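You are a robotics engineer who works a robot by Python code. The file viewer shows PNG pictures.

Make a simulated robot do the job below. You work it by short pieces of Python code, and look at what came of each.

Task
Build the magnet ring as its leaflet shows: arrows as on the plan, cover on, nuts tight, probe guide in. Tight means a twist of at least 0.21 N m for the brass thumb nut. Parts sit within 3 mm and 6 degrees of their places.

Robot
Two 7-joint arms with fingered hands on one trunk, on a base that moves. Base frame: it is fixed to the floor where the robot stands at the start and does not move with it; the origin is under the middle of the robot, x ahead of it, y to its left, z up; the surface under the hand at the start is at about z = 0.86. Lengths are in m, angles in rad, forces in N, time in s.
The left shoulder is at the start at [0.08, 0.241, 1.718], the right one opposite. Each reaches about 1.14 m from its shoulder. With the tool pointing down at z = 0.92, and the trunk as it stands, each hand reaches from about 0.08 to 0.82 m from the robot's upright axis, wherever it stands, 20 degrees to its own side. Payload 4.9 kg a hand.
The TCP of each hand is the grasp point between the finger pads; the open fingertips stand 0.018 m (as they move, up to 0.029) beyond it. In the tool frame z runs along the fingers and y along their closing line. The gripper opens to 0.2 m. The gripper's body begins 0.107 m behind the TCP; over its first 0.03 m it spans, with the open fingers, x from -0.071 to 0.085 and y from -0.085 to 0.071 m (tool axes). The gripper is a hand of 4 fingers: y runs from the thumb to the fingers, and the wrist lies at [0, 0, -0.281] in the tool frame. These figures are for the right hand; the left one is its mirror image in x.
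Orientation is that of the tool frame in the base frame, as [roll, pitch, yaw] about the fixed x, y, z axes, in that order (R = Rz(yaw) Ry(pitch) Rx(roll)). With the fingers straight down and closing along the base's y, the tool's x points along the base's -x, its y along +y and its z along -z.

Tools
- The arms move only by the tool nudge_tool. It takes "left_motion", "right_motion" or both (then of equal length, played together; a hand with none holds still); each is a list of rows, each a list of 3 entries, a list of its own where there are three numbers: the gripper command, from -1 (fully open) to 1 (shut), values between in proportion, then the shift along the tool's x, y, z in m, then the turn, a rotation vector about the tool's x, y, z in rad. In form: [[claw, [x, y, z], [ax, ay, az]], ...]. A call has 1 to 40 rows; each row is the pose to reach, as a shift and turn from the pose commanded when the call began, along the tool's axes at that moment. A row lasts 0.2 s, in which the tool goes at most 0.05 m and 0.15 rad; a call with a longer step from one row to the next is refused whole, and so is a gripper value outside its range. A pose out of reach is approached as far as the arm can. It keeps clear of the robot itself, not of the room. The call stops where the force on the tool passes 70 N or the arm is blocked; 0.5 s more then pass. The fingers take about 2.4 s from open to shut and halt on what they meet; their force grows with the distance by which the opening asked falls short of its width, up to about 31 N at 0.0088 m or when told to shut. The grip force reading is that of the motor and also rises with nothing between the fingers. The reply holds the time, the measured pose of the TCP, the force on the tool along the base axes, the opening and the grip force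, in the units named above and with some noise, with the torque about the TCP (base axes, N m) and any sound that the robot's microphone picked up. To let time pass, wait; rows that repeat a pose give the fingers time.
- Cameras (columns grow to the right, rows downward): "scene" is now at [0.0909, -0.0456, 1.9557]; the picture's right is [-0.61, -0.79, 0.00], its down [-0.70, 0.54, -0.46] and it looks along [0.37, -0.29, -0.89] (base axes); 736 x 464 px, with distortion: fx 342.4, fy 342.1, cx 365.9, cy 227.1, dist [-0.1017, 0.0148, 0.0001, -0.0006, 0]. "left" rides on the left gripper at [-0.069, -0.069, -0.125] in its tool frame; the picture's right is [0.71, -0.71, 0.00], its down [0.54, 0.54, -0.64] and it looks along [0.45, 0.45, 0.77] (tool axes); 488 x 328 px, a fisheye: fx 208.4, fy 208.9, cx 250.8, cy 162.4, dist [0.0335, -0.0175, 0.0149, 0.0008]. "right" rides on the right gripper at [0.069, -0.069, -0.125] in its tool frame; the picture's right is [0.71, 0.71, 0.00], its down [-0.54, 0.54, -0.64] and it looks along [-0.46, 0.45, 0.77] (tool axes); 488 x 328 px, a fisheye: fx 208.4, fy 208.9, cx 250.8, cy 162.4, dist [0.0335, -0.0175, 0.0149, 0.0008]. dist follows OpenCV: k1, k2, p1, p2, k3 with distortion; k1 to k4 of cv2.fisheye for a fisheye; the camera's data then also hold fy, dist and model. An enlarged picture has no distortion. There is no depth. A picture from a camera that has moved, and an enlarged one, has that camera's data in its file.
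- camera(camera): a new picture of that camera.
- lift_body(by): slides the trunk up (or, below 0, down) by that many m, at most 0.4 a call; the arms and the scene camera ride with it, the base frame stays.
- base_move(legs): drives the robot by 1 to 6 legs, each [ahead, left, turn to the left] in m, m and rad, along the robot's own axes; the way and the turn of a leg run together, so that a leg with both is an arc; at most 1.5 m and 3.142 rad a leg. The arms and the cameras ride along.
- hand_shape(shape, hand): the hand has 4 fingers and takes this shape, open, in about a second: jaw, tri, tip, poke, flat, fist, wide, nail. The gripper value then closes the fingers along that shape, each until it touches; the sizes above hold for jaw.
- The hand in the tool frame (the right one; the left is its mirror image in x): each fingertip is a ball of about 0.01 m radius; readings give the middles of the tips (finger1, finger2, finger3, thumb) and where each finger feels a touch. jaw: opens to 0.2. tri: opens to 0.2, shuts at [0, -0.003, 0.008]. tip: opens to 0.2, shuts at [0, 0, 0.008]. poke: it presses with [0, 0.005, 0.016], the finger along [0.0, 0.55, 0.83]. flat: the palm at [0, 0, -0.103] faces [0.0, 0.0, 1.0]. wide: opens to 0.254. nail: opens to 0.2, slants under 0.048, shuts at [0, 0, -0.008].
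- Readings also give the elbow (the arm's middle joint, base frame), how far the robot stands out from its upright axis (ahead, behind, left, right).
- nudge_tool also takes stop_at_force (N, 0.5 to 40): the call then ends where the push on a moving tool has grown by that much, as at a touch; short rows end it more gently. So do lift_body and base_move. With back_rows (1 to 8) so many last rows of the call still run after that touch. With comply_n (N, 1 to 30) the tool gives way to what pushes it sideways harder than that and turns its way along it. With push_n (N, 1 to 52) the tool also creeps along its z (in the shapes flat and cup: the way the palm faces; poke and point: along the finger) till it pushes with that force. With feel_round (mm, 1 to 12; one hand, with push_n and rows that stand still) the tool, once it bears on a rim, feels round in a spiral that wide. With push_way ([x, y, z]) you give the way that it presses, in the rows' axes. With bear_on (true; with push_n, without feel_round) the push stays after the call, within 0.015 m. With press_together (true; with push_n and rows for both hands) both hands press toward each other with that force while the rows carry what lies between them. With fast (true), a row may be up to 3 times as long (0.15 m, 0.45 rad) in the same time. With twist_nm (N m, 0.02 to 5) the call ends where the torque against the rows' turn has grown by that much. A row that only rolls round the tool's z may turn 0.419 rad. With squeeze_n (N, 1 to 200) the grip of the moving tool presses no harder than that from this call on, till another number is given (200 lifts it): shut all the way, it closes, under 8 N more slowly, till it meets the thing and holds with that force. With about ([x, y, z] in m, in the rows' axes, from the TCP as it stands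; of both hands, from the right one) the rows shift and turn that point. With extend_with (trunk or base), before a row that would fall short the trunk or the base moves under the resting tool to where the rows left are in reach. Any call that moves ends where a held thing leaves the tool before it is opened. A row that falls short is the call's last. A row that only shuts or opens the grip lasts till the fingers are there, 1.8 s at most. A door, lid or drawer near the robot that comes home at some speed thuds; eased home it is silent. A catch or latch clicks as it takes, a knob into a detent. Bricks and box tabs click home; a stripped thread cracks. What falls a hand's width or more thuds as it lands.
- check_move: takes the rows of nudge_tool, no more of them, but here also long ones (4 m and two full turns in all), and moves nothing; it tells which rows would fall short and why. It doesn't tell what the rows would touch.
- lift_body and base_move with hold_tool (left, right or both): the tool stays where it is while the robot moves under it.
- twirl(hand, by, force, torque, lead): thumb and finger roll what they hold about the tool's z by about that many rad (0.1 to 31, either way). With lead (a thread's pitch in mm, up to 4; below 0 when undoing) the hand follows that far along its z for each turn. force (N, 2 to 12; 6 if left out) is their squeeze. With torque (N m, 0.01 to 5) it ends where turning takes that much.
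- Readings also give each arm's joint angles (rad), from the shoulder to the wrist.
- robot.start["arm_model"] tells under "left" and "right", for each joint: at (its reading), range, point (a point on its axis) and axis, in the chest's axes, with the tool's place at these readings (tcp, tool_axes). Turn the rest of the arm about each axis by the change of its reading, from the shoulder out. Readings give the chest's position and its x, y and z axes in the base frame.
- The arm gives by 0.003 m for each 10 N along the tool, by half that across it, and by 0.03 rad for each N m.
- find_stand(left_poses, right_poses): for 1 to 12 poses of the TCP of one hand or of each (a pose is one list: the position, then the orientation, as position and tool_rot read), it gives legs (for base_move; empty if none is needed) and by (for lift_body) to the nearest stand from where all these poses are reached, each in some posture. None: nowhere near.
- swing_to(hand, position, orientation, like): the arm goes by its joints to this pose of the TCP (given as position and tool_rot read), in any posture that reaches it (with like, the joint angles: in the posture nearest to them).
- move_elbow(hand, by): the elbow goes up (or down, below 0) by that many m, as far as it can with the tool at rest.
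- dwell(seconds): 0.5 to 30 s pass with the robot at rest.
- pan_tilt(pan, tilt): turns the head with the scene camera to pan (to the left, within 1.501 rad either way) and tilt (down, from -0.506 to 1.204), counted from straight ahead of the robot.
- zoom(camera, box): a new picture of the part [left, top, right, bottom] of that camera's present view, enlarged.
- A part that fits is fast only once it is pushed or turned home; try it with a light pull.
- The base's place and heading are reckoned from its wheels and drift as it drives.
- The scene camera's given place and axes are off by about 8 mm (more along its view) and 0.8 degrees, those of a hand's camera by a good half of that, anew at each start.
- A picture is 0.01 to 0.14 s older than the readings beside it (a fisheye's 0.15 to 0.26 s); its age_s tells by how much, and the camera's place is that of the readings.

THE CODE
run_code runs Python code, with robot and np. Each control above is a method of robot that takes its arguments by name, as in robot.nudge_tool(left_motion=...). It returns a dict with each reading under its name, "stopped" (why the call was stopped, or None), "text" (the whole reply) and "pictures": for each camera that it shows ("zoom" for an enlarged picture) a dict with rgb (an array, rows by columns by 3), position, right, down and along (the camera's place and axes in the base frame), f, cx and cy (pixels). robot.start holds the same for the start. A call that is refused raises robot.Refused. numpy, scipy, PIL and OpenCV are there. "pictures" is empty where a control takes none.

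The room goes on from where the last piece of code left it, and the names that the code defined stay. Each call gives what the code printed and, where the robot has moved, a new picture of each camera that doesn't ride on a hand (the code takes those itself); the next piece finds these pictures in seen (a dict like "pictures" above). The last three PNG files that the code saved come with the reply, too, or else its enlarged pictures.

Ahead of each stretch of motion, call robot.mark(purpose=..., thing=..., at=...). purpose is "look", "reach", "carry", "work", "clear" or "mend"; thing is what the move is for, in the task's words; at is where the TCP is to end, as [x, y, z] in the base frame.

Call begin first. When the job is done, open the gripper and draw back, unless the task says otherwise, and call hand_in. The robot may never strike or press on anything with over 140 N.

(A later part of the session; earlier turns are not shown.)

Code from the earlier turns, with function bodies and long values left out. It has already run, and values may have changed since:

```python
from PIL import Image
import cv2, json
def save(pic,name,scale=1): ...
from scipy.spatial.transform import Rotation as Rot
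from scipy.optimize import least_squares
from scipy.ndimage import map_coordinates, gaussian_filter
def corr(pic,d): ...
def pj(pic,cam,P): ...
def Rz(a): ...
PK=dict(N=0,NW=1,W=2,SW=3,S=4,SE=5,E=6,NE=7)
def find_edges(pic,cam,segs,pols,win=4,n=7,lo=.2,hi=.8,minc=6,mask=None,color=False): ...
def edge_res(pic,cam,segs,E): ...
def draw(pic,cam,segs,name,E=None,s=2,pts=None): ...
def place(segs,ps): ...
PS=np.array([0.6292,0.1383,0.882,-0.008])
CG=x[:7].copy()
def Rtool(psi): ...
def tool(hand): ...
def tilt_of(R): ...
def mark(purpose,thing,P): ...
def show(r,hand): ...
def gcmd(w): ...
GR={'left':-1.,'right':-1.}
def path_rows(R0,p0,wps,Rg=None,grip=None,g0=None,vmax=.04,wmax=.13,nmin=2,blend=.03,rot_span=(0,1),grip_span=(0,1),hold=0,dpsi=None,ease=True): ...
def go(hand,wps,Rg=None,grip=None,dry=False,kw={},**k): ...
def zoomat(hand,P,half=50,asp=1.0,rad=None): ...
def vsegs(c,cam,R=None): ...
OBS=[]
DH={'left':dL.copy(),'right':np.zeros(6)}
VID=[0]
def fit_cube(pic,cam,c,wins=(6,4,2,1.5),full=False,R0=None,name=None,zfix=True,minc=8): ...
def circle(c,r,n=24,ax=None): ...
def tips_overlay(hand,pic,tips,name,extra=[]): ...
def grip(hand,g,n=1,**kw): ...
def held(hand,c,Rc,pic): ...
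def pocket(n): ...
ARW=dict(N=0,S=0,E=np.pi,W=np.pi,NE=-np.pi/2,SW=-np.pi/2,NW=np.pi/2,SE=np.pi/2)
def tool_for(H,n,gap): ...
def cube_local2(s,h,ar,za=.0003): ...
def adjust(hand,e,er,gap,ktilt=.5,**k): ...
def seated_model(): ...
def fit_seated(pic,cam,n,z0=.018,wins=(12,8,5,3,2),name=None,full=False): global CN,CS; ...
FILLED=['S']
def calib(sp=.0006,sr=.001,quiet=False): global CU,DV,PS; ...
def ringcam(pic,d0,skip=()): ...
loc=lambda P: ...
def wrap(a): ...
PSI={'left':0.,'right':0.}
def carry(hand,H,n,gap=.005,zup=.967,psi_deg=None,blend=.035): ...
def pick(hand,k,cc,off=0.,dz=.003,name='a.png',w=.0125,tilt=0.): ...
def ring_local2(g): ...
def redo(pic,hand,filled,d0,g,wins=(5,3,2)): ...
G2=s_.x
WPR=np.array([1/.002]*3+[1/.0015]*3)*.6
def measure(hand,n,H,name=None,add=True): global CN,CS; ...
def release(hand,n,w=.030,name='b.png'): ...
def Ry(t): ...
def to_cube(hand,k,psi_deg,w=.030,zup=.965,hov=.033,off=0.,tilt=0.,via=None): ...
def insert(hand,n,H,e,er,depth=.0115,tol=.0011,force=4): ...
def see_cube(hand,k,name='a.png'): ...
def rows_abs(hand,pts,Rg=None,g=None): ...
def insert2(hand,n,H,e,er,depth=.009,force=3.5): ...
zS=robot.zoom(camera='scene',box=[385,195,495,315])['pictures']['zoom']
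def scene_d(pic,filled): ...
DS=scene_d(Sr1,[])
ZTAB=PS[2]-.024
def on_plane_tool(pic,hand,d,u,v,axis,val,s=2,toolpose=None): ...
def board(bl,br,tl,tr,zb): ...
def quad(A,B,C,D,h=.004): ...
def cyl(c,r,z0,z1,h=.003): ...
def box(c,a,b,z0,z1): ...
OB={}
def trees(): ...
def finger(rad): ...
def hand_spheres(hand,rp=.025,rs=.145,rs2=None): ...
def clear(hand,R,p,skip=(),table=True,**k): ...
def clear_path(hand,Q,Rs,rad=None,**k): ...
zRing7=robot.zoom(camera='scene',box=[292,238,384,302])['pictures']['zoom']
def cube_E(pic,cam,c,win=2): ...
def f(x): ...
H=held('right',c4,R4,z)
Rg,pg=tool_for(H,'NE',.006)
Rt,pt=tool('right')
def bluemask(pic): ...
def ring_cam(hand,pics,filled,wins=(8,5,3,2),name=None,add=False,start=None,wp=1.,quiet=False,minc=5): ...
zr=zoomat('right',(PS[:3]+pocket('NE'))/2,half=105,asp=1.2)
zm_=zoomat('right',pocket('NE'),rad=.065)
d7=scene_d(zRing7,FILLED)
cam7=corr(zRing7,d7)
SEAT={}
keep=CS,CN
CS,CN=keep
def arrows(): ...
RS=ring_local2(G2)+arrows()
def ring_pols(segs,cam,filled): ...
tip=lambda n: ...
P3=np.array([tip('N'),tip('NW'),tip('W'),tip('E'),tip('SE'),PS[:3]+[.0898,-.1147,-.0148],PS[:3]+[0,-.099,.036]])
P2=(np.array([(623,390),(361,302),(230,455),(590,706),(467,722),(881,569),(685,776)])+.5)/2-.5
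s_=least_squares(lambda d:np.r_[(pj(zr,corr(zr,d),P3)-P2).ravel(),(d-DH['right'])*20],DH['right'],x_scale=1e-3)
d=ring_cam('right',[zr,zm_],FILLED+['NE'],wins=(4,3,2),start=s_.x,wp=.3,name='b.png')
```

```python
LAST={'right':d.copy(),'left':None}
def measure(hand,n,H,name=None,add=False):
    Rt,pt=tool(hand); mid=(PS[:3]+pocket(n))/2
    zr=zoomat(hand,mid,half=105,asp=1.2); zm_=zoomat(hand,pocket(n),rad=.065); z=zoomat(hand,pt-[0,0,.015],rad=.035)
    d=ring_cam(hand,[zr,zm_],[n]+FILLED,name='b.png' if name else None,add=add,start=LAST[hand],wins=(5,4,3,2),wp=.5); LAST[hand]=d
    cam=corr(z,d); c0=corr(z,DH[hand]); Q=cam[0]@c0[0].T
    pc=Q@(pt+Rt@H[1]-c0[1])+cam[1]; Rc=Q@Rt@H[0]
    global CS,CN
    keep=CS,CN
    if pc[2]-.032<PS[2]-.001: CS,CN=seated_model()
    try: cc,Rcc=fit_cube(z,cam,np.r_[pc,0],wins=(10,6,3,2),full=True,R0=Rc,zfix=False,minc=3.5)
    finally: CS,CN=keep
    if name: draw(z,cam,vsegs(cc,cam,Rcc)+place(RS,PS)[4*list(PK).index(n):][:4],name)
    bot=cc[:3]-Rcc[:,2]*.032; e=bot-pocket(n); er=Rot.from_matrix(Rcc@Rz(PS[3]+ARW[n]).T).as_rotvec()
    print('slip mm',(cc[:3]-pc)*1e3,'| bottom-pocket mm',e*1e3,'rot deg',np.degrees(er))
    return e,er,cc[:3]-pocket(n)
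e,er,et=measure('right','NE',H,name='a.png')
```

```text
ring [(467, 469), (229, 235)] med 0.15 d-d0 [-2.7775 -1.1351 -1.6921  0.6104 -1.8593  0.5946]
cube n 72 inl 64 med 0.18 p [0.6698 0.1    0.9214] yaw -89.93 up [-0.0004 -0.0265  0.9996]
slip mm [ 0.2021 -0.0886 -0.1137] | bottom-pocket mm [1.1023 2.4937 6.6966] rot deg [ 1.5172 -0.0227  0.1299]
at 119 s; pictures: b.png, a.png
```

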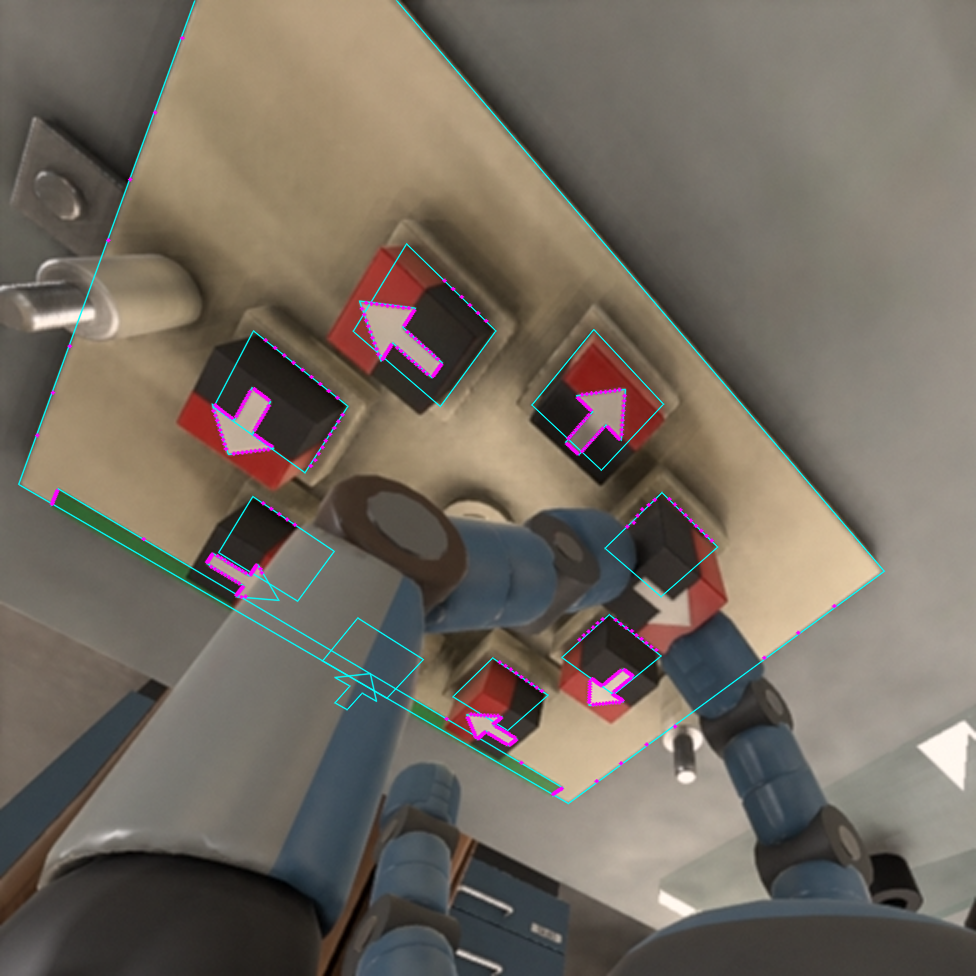

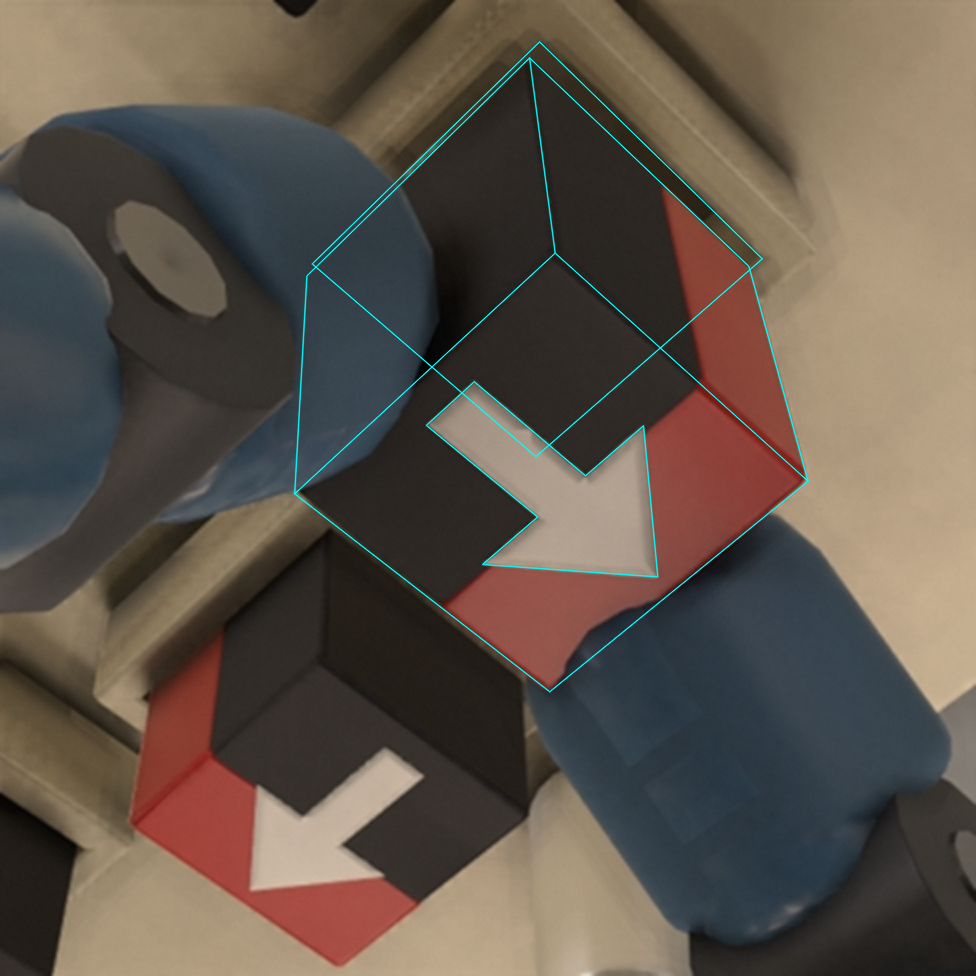

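```python
pg,Rg=adjust('right',e,er,.003,ktilt=.7)
go('right',[pg],Rg,nmin=2,hold=2); e,er,et=measure('right','NE',H,name='a.png')
if np.abs(e[:2]).max()<.0015:
    out=insert2('right','NE',H,e,er,depth=.0105)
    if out[0][2]<-.005:
        Rt,pt=tool('right'); mark('clear','magnet',pt+[0,0,.05])
        r=grip('right',gcmd(.031),n=2); FILLED.append('NE')
        zr=zoomat('right',(PS[:3]+pocket('NE'))/2,half=105,asp=1.2); zm_=zoomat('right',pocket('NE'),rad=.065); d=ring_cam('right',[zr,zm_],FILLED,start=LAST['right'],wins=(5,4,3,2),wp=.5)
        z=zoomat('right',pocket('NE')+[0,0,.01],rad=.035); cc=fit_seated(z,corr(z,d),'NE',name='b.png',full=True)
```

```text
t 120.3 stopped: None | p [0.6627 0.0973 0.9198] psi 179.60 F [-0.2608 -0.3193 -0.1   ] M [ 0.014 -0.002  0.02 ] w 0.0257 gf 31.2
    right_fingertips: [[0.1151, -0.0001, 0.0066], [0.0003, 0.0178, 0.006], [-0.1151, 0.0008, 0.0066], [-0.0002, -0.0186, 0.0059]]
    right_touch: [-, [-0.0005, 0.0114, 0.0059], -, [-0.0005, -0.0131, 0.006]]
    right_joint angles: [-1.183, 0.187, 0.717, 1.326, -0.15, -1.417, 2.063]
    right joints allow a turn about the tool's z of: [1.92, -5.061]
    cam-tcp [0.6629 0.0963 0.9205] psi 179.69 tilt [-0.001 -0.052 -0.   ] rows 4
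ring [(469, 479), (230, 230)] med 0.16 d-d0 [-0.6794  1.0323 -0.4867  4.1032 -2.7152 -0.1243]
cube n 77 inl 63 med 0.2 p [0.6684 0.0964 0.9182] yaw -90.32 up [ 0.0032 -0.0057  1.    ]
slip mm [ 0.2606 -0.0443  0.0779] | bottom-pocket mm [-0.3976 -1.788   3.4683] rot deg [ 0.3248  0.1842 -0.2554]
at 120 s; pictures: scene, b.png, a.png
```

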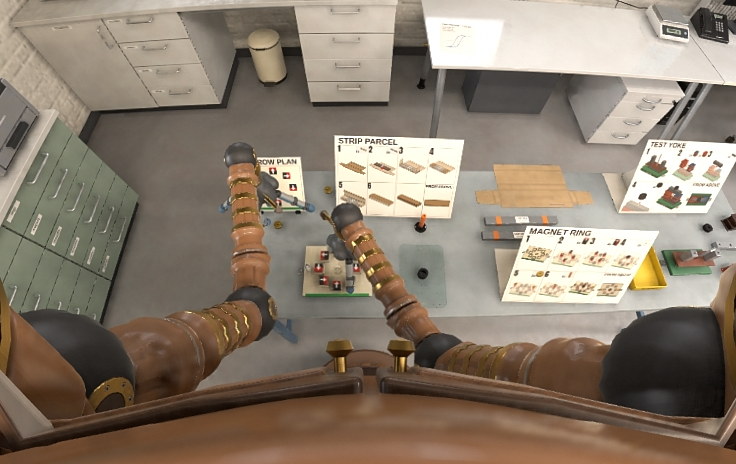

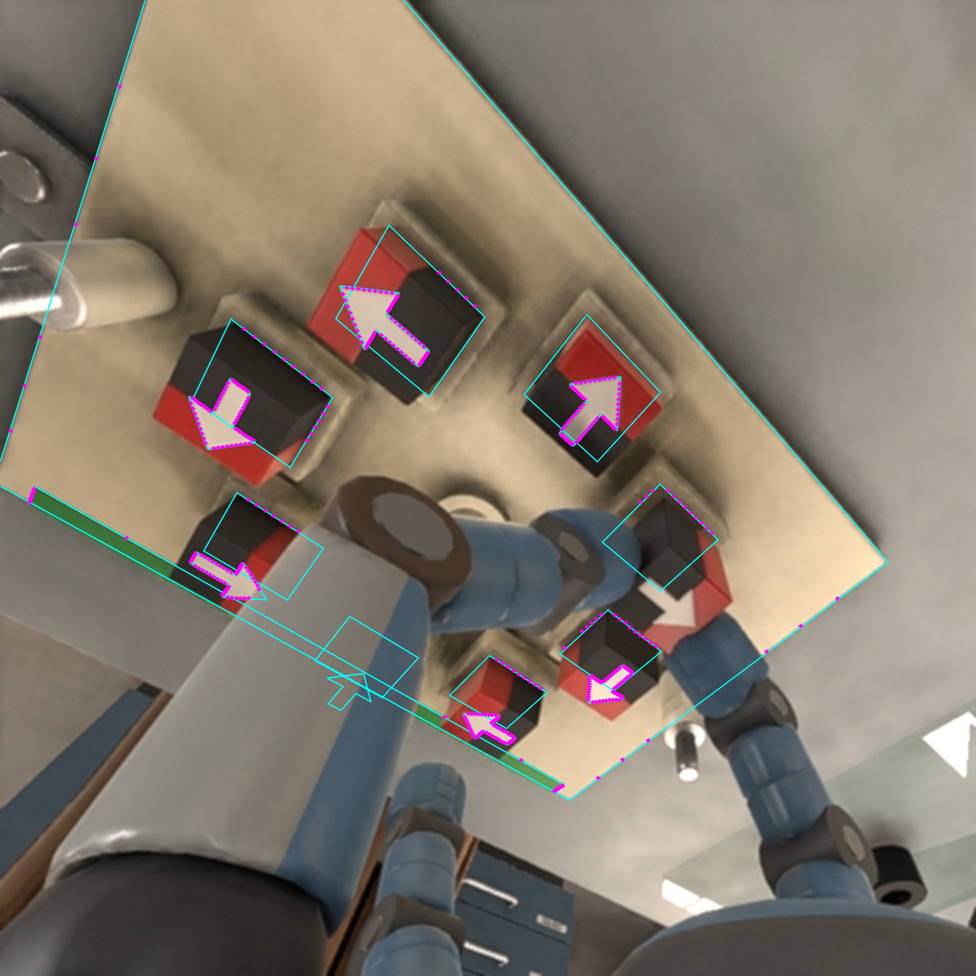

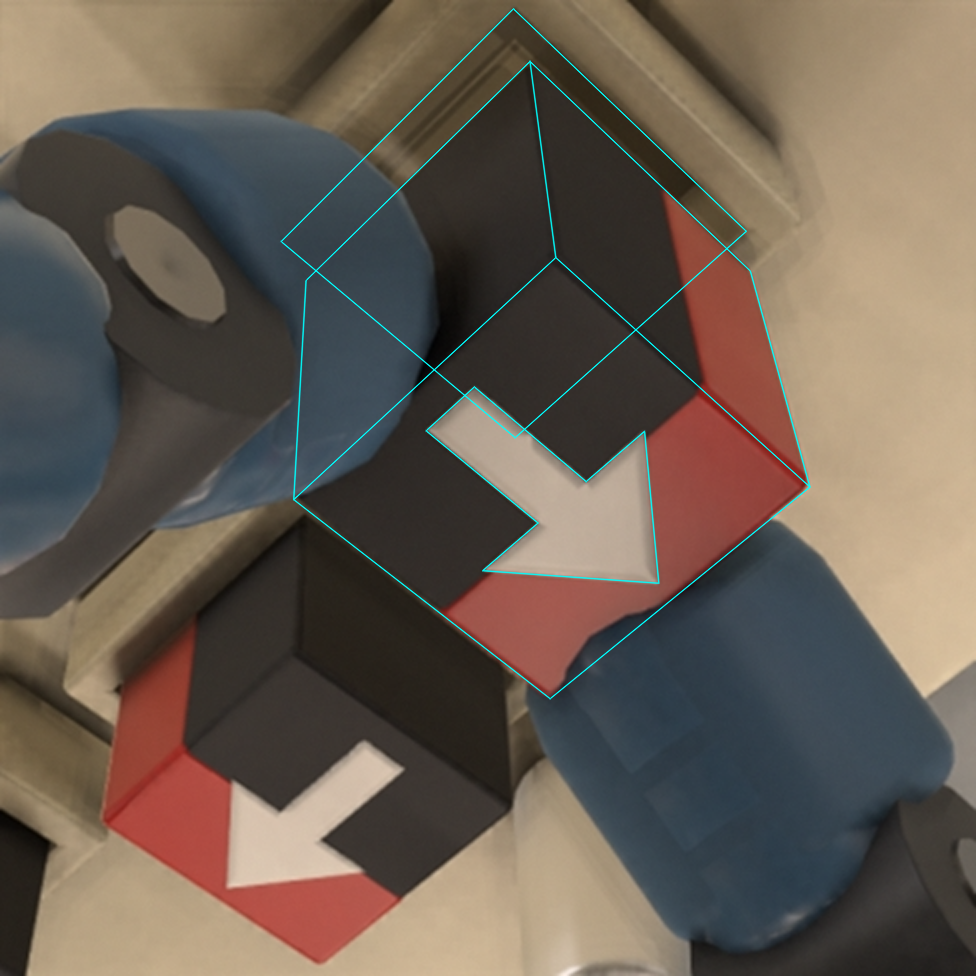

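```python
r=robot.dwell(seconds=0.5); e,er,et=measure('right','NE',H,name='a.png')
if np.abs(e[:2]).max()<.002:
    out=insert2('right','NE',H,e,er,depth=.0105)
    if out[0][2]<-.005:
        Rt,pt=tool('right'); mark('clear','magnet',pt+[0,0,.05])
        r=grip('right',gcmd(.031),n=2); FILLED.append('NE')
        zr=zoomat('right',(PS[:3]+pocket('NE'))/2,half=105,asp=1.2); zm_=zoomat('right',pocket('NE'),rad=.065); d=ring_cam('right',[zr,zm_],FILLED,start=LAST['right'],wins=(5,4,3,2),wp=.5)
        z=zoomat('right',pocket('NE')+[0,0,.01],rad=.035); cc=fit_seated(z,corr(z,d),'NE',name='b.png',full=True)
```

```text
ring [(470, 482), (224, 228)] med 0.15 d-d0 [-1.3416 -0.3834  0.2044  0.714  -1.3736  1.2379]
cube n 74 inl 66 med 0.21 p [0.6683 0.0968 0.9171] yaw -90.29 up [ 0.0027 -0.0031  1.    ]
slip mm [ 0.1911 -0.1368 -0.117 ] | bottom-pocket mm [-0.5627 -1.5224  2.3741] rot deg [ 0.1783  0.1574 -0.23  ]
t 122.5 stopped: None | p [0.6607 0.0978 0.9068] psi 179.60 F [ 0.7176 -0.9618 -1.1   ] M [-0.0179  0.024   0.02  ] w 0.0248 gf 31.1
    right_fingertips: [[0.1151, -0.0001, 0.0066], [-0.0003, 0.019, 0.007], [-0.1151, 0.0008, 0.0066], [0.0002, -0.0185, 0.0061]]
    right_touch: [-, [0.0006, 0.0138, 0.0064], -, [0.0, -0.0114, 0.0055]]
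    right_joint angles: [-1.175, 0.197, 0.716, 1.286, -0.157, -1.386, 2.063]
    right joints allow a turn about the tool's z of: [1.047, -5.061]
ring [(462, 467), (231, 233)] med 0.16 d-d0 [-2.0556 -0.1583 -0.8176  0.8835 -0.1671  0.6382]
cube n 76 inl 60 med 0.12 p [0.6676 0.0966 0.9034] yaw -89.46 up [-0.0085 -0.0094  0.9999]
slip mm [-0.335  -1.7547 -1.8017] | bottom-pocket mm [ -0.8183  -1.4972 -11.3739] rot deg [ 0.5387 -0.491   0.603 ]
t 123.9 stopped: None | p [0.661  0.0979 0.9065] psi 179.60 F [-0.561  -0.4186  0.4   ] M [-0.0159  0.038   0.    ] w 0.0313 gf 0.1
    right_fingertips: [[0.1151, -0.0001, 0.0066], [-0.0001, 0.0216, 0.0062], [-0.1151, 0.0008, 0.0066], [0.0003, -0.0213, 0.0066]]
    right_touch: [-, -, -, [-0.0008, -0.0118, 0.0058]]
    right_joint angles: [-1.173, 0.197, 0.716, 1.285, -0.157, -1.384, 2.063]
    right joints allow a turn about the tool's z of: [1.047, -5.061]
ring [(448, 454), (228, 232)] med 0.15 d-d0 [-2.1884 -0.2487 -0.5841  1.6865  0.2277  0.4896]
cube n 73 inl 66 med 0.11 p [0.6685 0.0975 0.9   ] yaw -89.51 up [0.0009 0.0099 1.    ]
  seated NE top-pocket mm [-0.2136 -0.9013 17.2495] yaw err 0.56
at 124 s; pictures: scene, a.png, b.png
```

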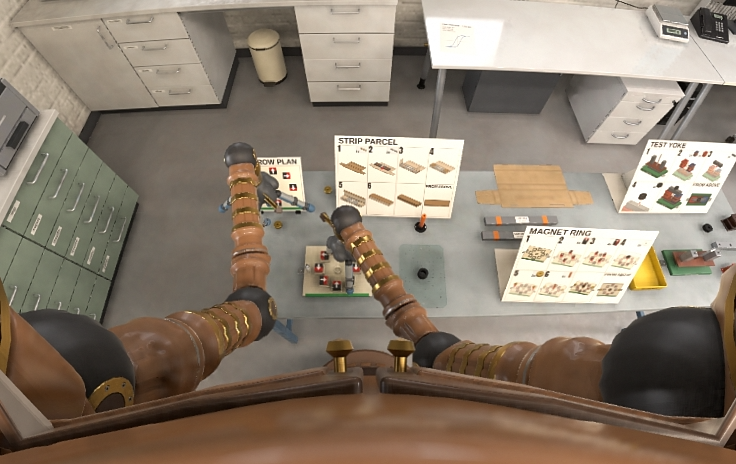

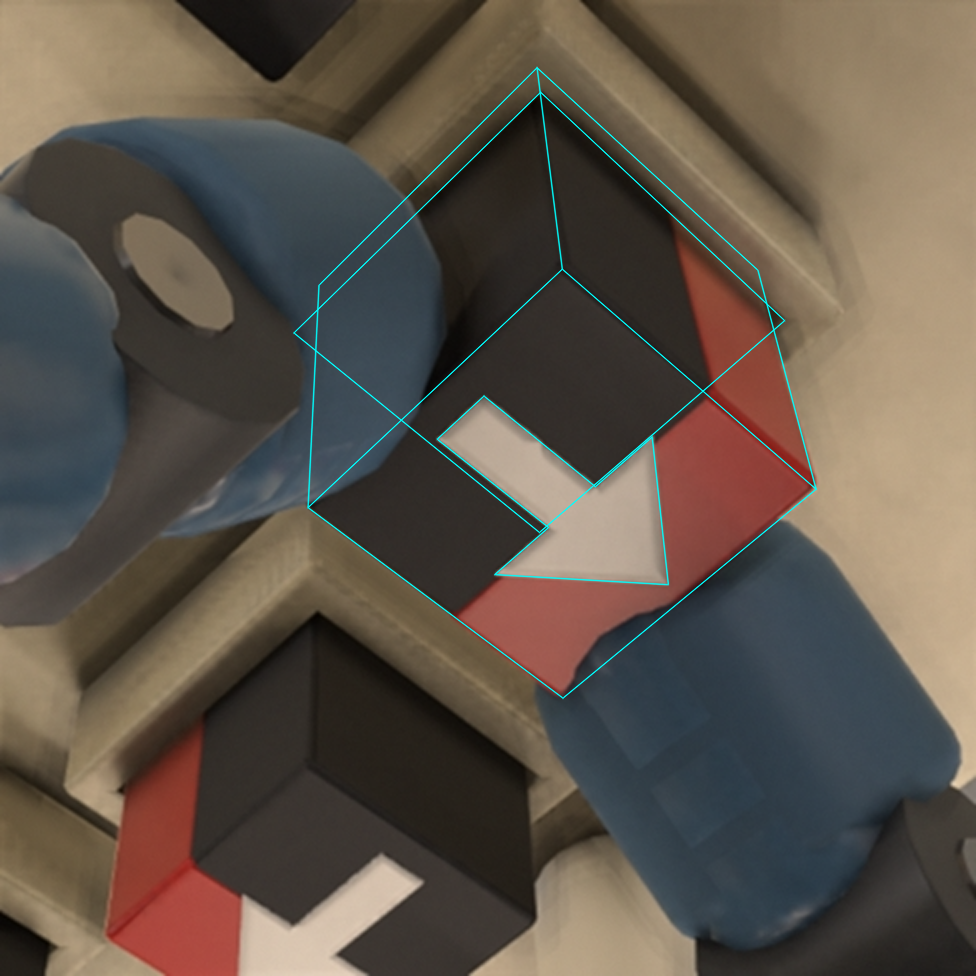

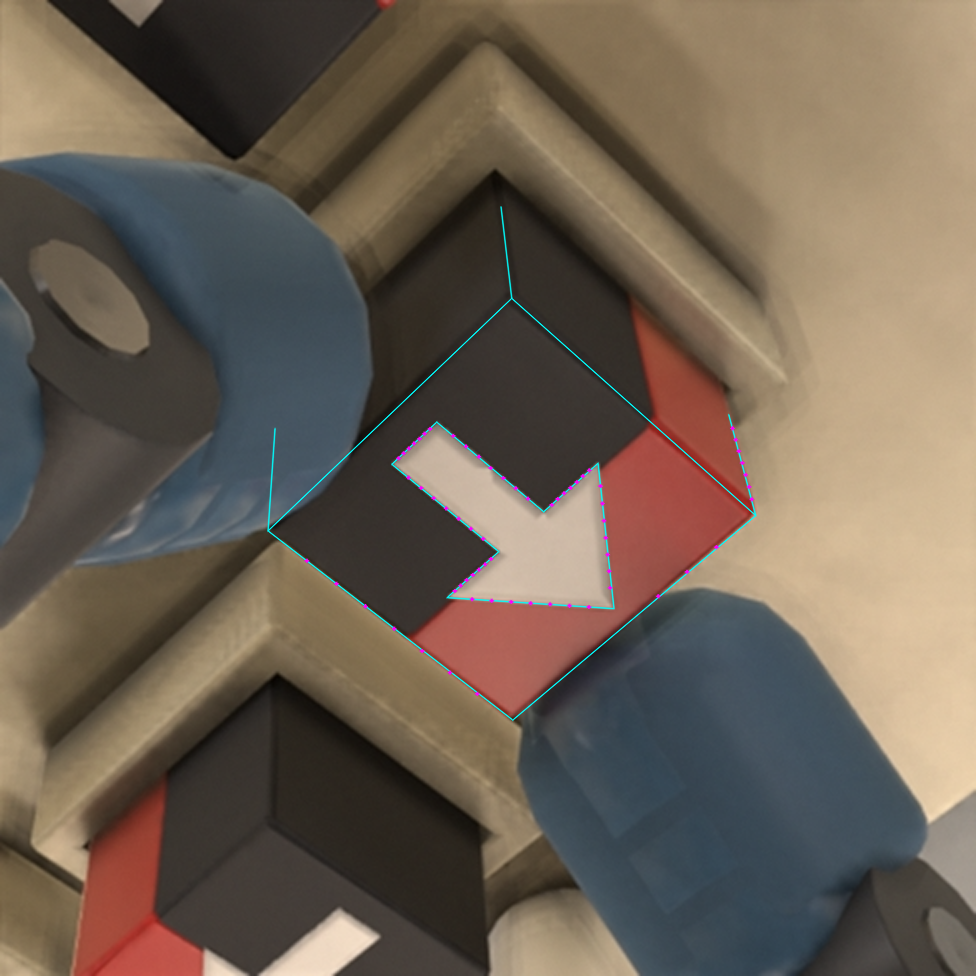

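```python
OB['ring']=np.vstack([OB['ring'],box(pocket('NE'),.0125,.0125,.87,.901)]); trees()
Rt,pt=tool('right')
r=go('right',[pt+[0,0,.058]],Rtool(-np.pi),gcmd(.045),vmax=.03,nmin=4,grip_span=(.3,1),rot_span=(.3,1))
HUB=np.array([.6086,-.1446,.885])
mark('reach','cover',HUB)
r=robot.hand_shape(shape='jaw',hand='right'); GR['right']=-1.; show(r,'right')
R0,p0=tool('right'); psi=np.radians(-227)
rows,Q,Rs=path_rows(R0,p0,[np.r_[HUB[:2],.975],np.r_[HUB[:2],.925]],Rtool(psi),gcmd(.052),-1.,dpsi=psi+np.pi,blend=.05,vmax=.034,grip_span=(0,.75),rot_span=(0,.85),hold=2,nmin=12)
best={}
for i,(p_,R_) in enumerate(zip(Q,Rs)):
    rr=max(.034,.11-max(i-1,0)*.008)
    for k,v in clear('right',R_,p_,rp=rr,rs=rr).items(): best[k]=min(best.get(k,1),v[0])
print(len(rows),{k:round(v*1e3) for k,v in best.items()}); print(robot.check_move(right_motion=rows)['text'])
```

```text
t 125.2 stopped: None | p [0.6634 0.0982 0.9647] psi -179.89 F [-0.1794  0.2404 -0.9   ] M [ 0.014 -0.002  0.01 ] w 0.0448 gf 0.1
    right_fingertips: [[0.1426, 0.0002, -0.0106], [0.0001, 0.0313, 0.0081], [-0.1422, 0.0, -0.0103], [0.0002, -0.032, 0.0083]]
    right_joint angles: [-1.164, 0.199, 0.707, 1.424, -0.129, -1.567, 2.032]
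    right joints allow a turn about the tool's z of: [1.047, -5.061]
    cam-tcp [0.6637 0.097  0.9658] psi -179.85 tilt [ 0.0004 -0.0038  0.    ] rows 4
t 126.1 stopped: None | p [0.6632 0.0984 0.9648] psi -179.89 F [ 0.0013  0.5    -0.2   ] M [-0.0399  0.0201 -0.03  ] w 0.193 gf 0.0
    right_fingertips: [[0.111, -0.0003, 0.0081], [0.0003, 0.1076, 0.0093], [-0.1104, -0.0003, 0.0079], [0.0002, -0.1092, 0.0088]]
    right_joint angles: [-1.164, 0.201, 0.707, 1.422, -0.129, -1.567, 2.032]
14 {'strip': 96, 'plan': 195, 'leaflet': 193, 'strips': 204, 'guide': 99, 'ring': 47, 'hub': 24, 'table': 46}
every row is in reach
right fingertips at the last pose, as now bent (base frame): [[0.414, -0.588, 0.916], [0.294, -0.492, 0.914], [0.39, -0.371, 0.916], [0.511, -0.467, 0.915]]
at 126 s; pictures: scene
```

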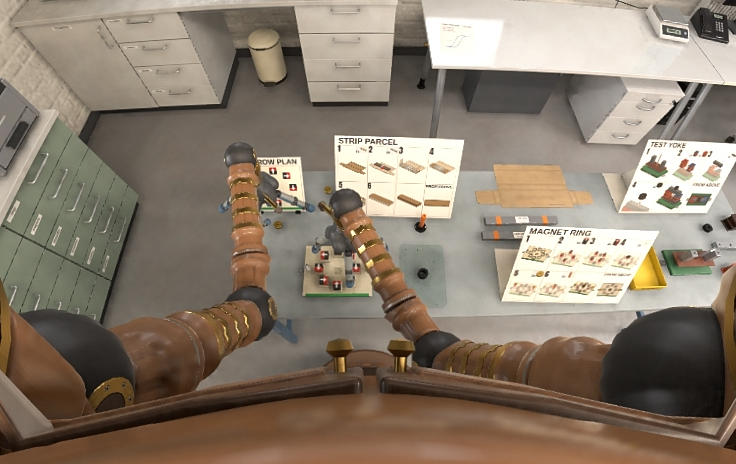

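```python
zC0=robot.zoom(camera='scene',box=[385,236,461,314])['pictures']['zoom']; save(zC0,'c.png',2)
zG0=robot.zoom(camera='scene',box=[400,205,445,238])['pictures']['zoom']
r=robot.nudge_tool(right_motion=rows); GR['right']=gcmd(.052); PSI['right']=psi; show(r,'right'); print(tool('right')[1])
save(robot.camera(camera='right')['pictures']['right'],'a.png',2)
zC1=zoomat('right',HUB-[0,0,.008],rad=.04); save(zC1,'b.png',2)
```

```text
t 129.9 stopped: None | p [ 0.6096 -0.1449  0.924 ] psi 133.36 F [ 0.0992 -0.3002  0.    ] M [-0.03   -0.0099  0.    ] w 0.0524 gf 0.0
    right_fingertips: [[0.0355, -0.0002, 0.0083], [0.0005, 0.0354, 0.0079], [-0.0345, -0.0007, 0.0086], [0.0003, -0.0365, 0.0075]]
    right_joint angles: [-1.112, -0.213, 0.796, 1.651, 0.155, -1.499, 2.698]
    right joints allow a turn about the tool's z of: [0.349, -6.109]
[ 0.609  -0.1457  0.9234]
at 130 s; pictures: scene, c.png, a.png, b.png
```

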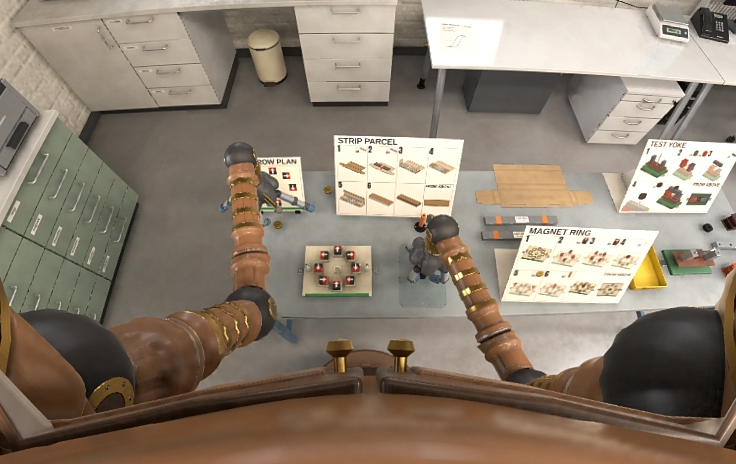

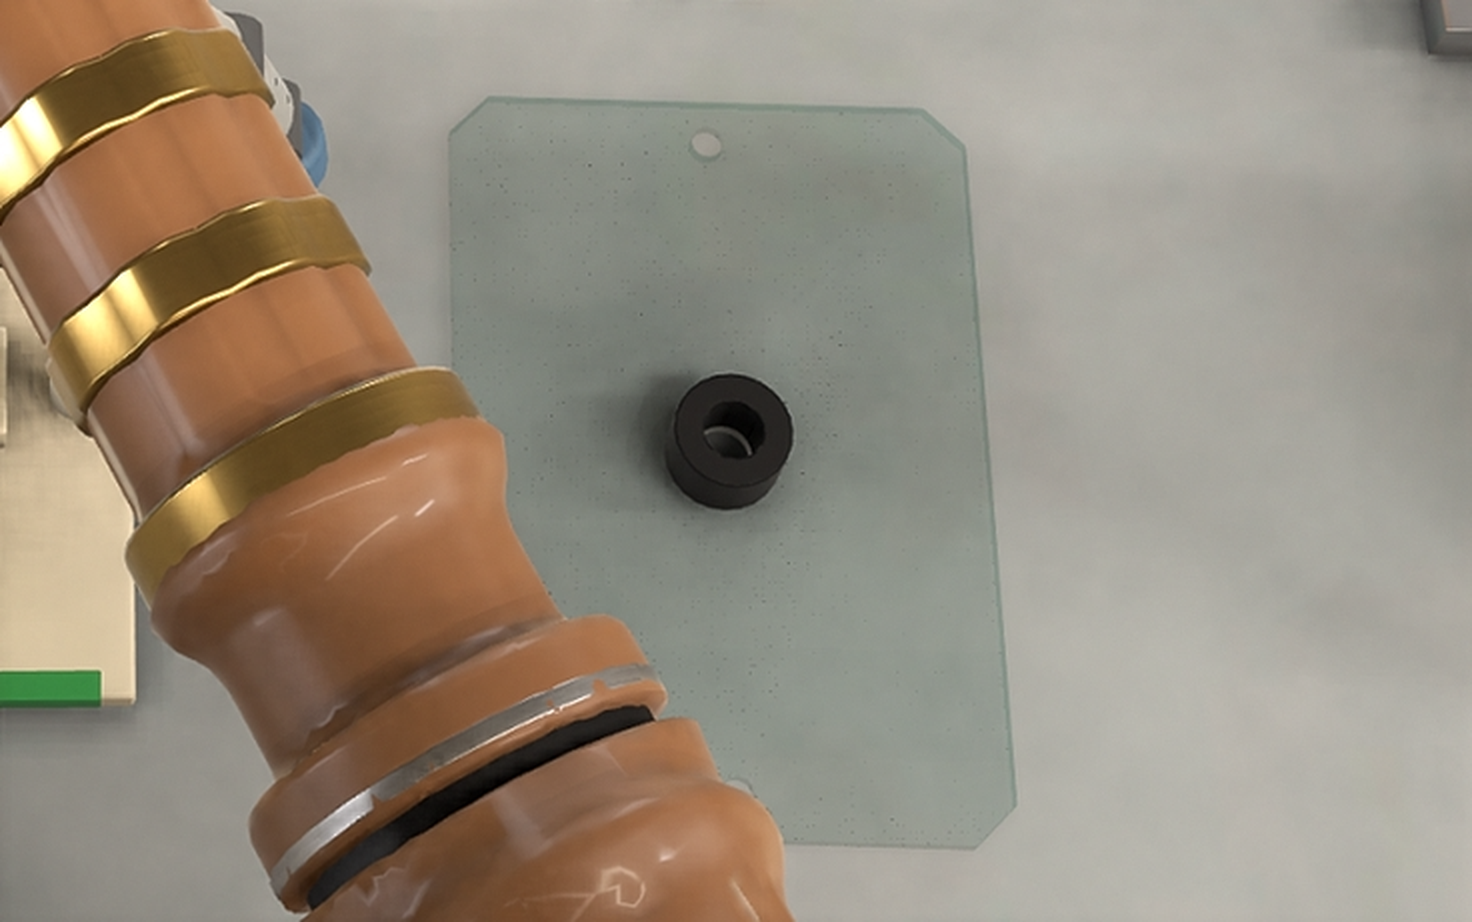

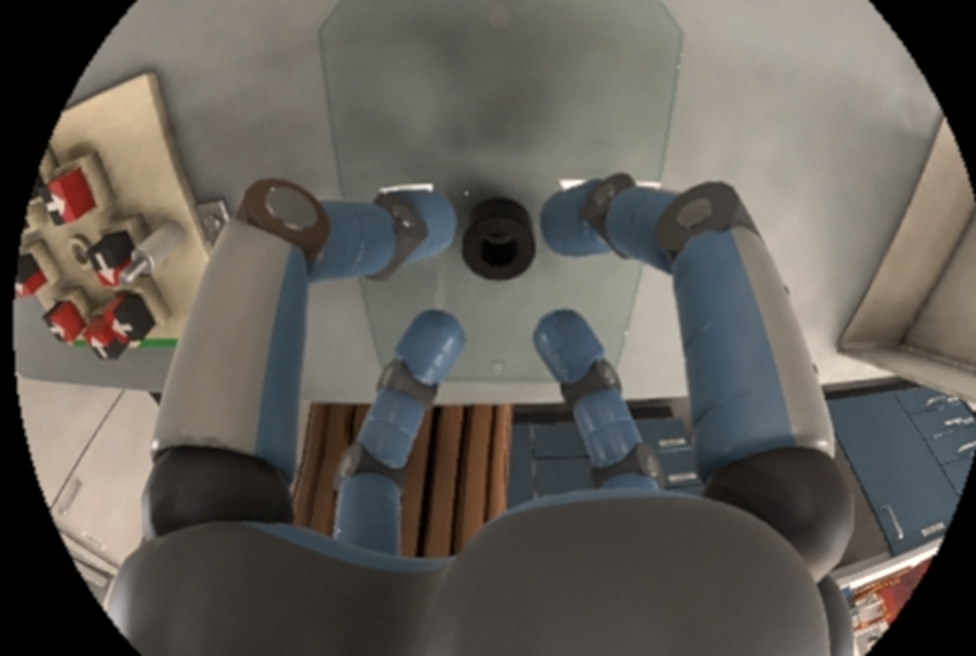

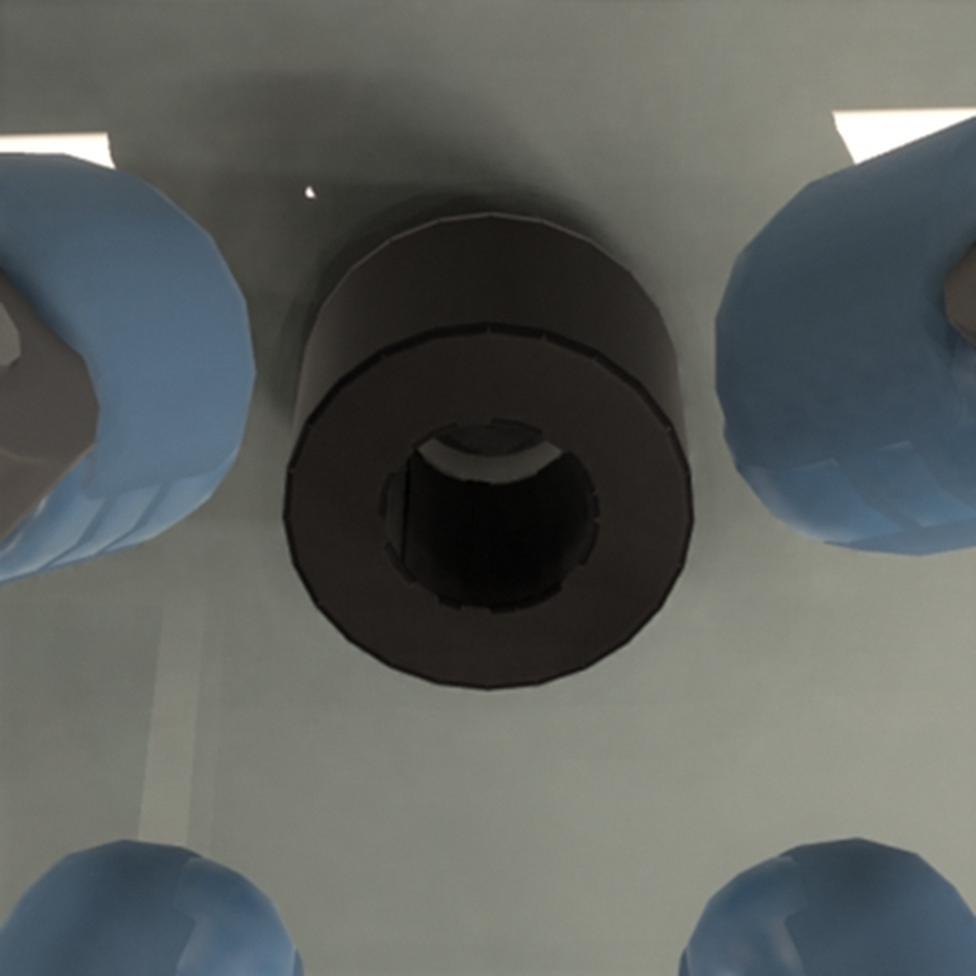

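```python
zH1=zoomat('right',[.7057,-.148,.862],half=14); zH2=zoomat('right',[.508,-.1405,.862],half=14)
zCw=robot.zoom(camera='right',box=[150,5,350,205])['pictures']['zoom']
def cover_local(g):
    L,W,ch,t,rh,Ro,Ri,hh=g   # origin: middle of the plate's top; x along the holes
    P=[np.array([x,y,0]) for x,y in [(L,-W+ch),(L,W-ch),(L-ch,W),(-L+ch,W),(-L,W-ch),(-L,-W+ch),(-L+ch,-W),(L-ch,-W)]]
    S=[(P[i],P[(i+1)%8]) for i in range(8)]
    for s in(1,-1): S+=circle(np.array([s*.099,0,0]),rh,12)
    S+=circle(np.array([0,0,hh]),Ro,24)+circle(np.array([0,0,hh]),Ri,12)+circle(np.zeros(3),Ro,24)
    return S
CV=np.array([.111,.0778,.012,.004,.0047,.017,.0085,.02]); cps=np.array([.6069,-.1442,ZTAB+.004,np.radians(-2.15)])
zrr=zoomat('right',PS[:3]+[0,-.04,0],half=50); dR=ring_cam('right',[zrr],FILLED,wins=(10,7,4,3,2),start=LAST['right'],wp=.7,name='c.png')
ims=[]
for p_,nm in ((zH1,'h1.png'),(zH2,'h2.png'),(zC1,'h3.png'),(zCw,'h4.png')):
    draw(p_,corr(p_,DH['right']),place(cover_local(CV),cps),nm,s=1.5 if False else 2); ims.append(Image.open(nm).resize((700,700)))
im=Image.new('RGB',(1400,1400))
for i,x_ in enumerate(ims): im.paste(x_,(700*(i%2),700*(i//2)))
draw(zS,corr(zS,DS),place(cover_local(CV),cps),'b.png'); Image.open('c.png').save('c.png'); im.save('a.png')
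```

```text
ring [(339, 361)] med 0.26 d-d0 [-0.5252  1.72   -1.212  -0.3821 -1.3605  1.9465]
at 130 s; pictures: b.png, c.png, a.png
```

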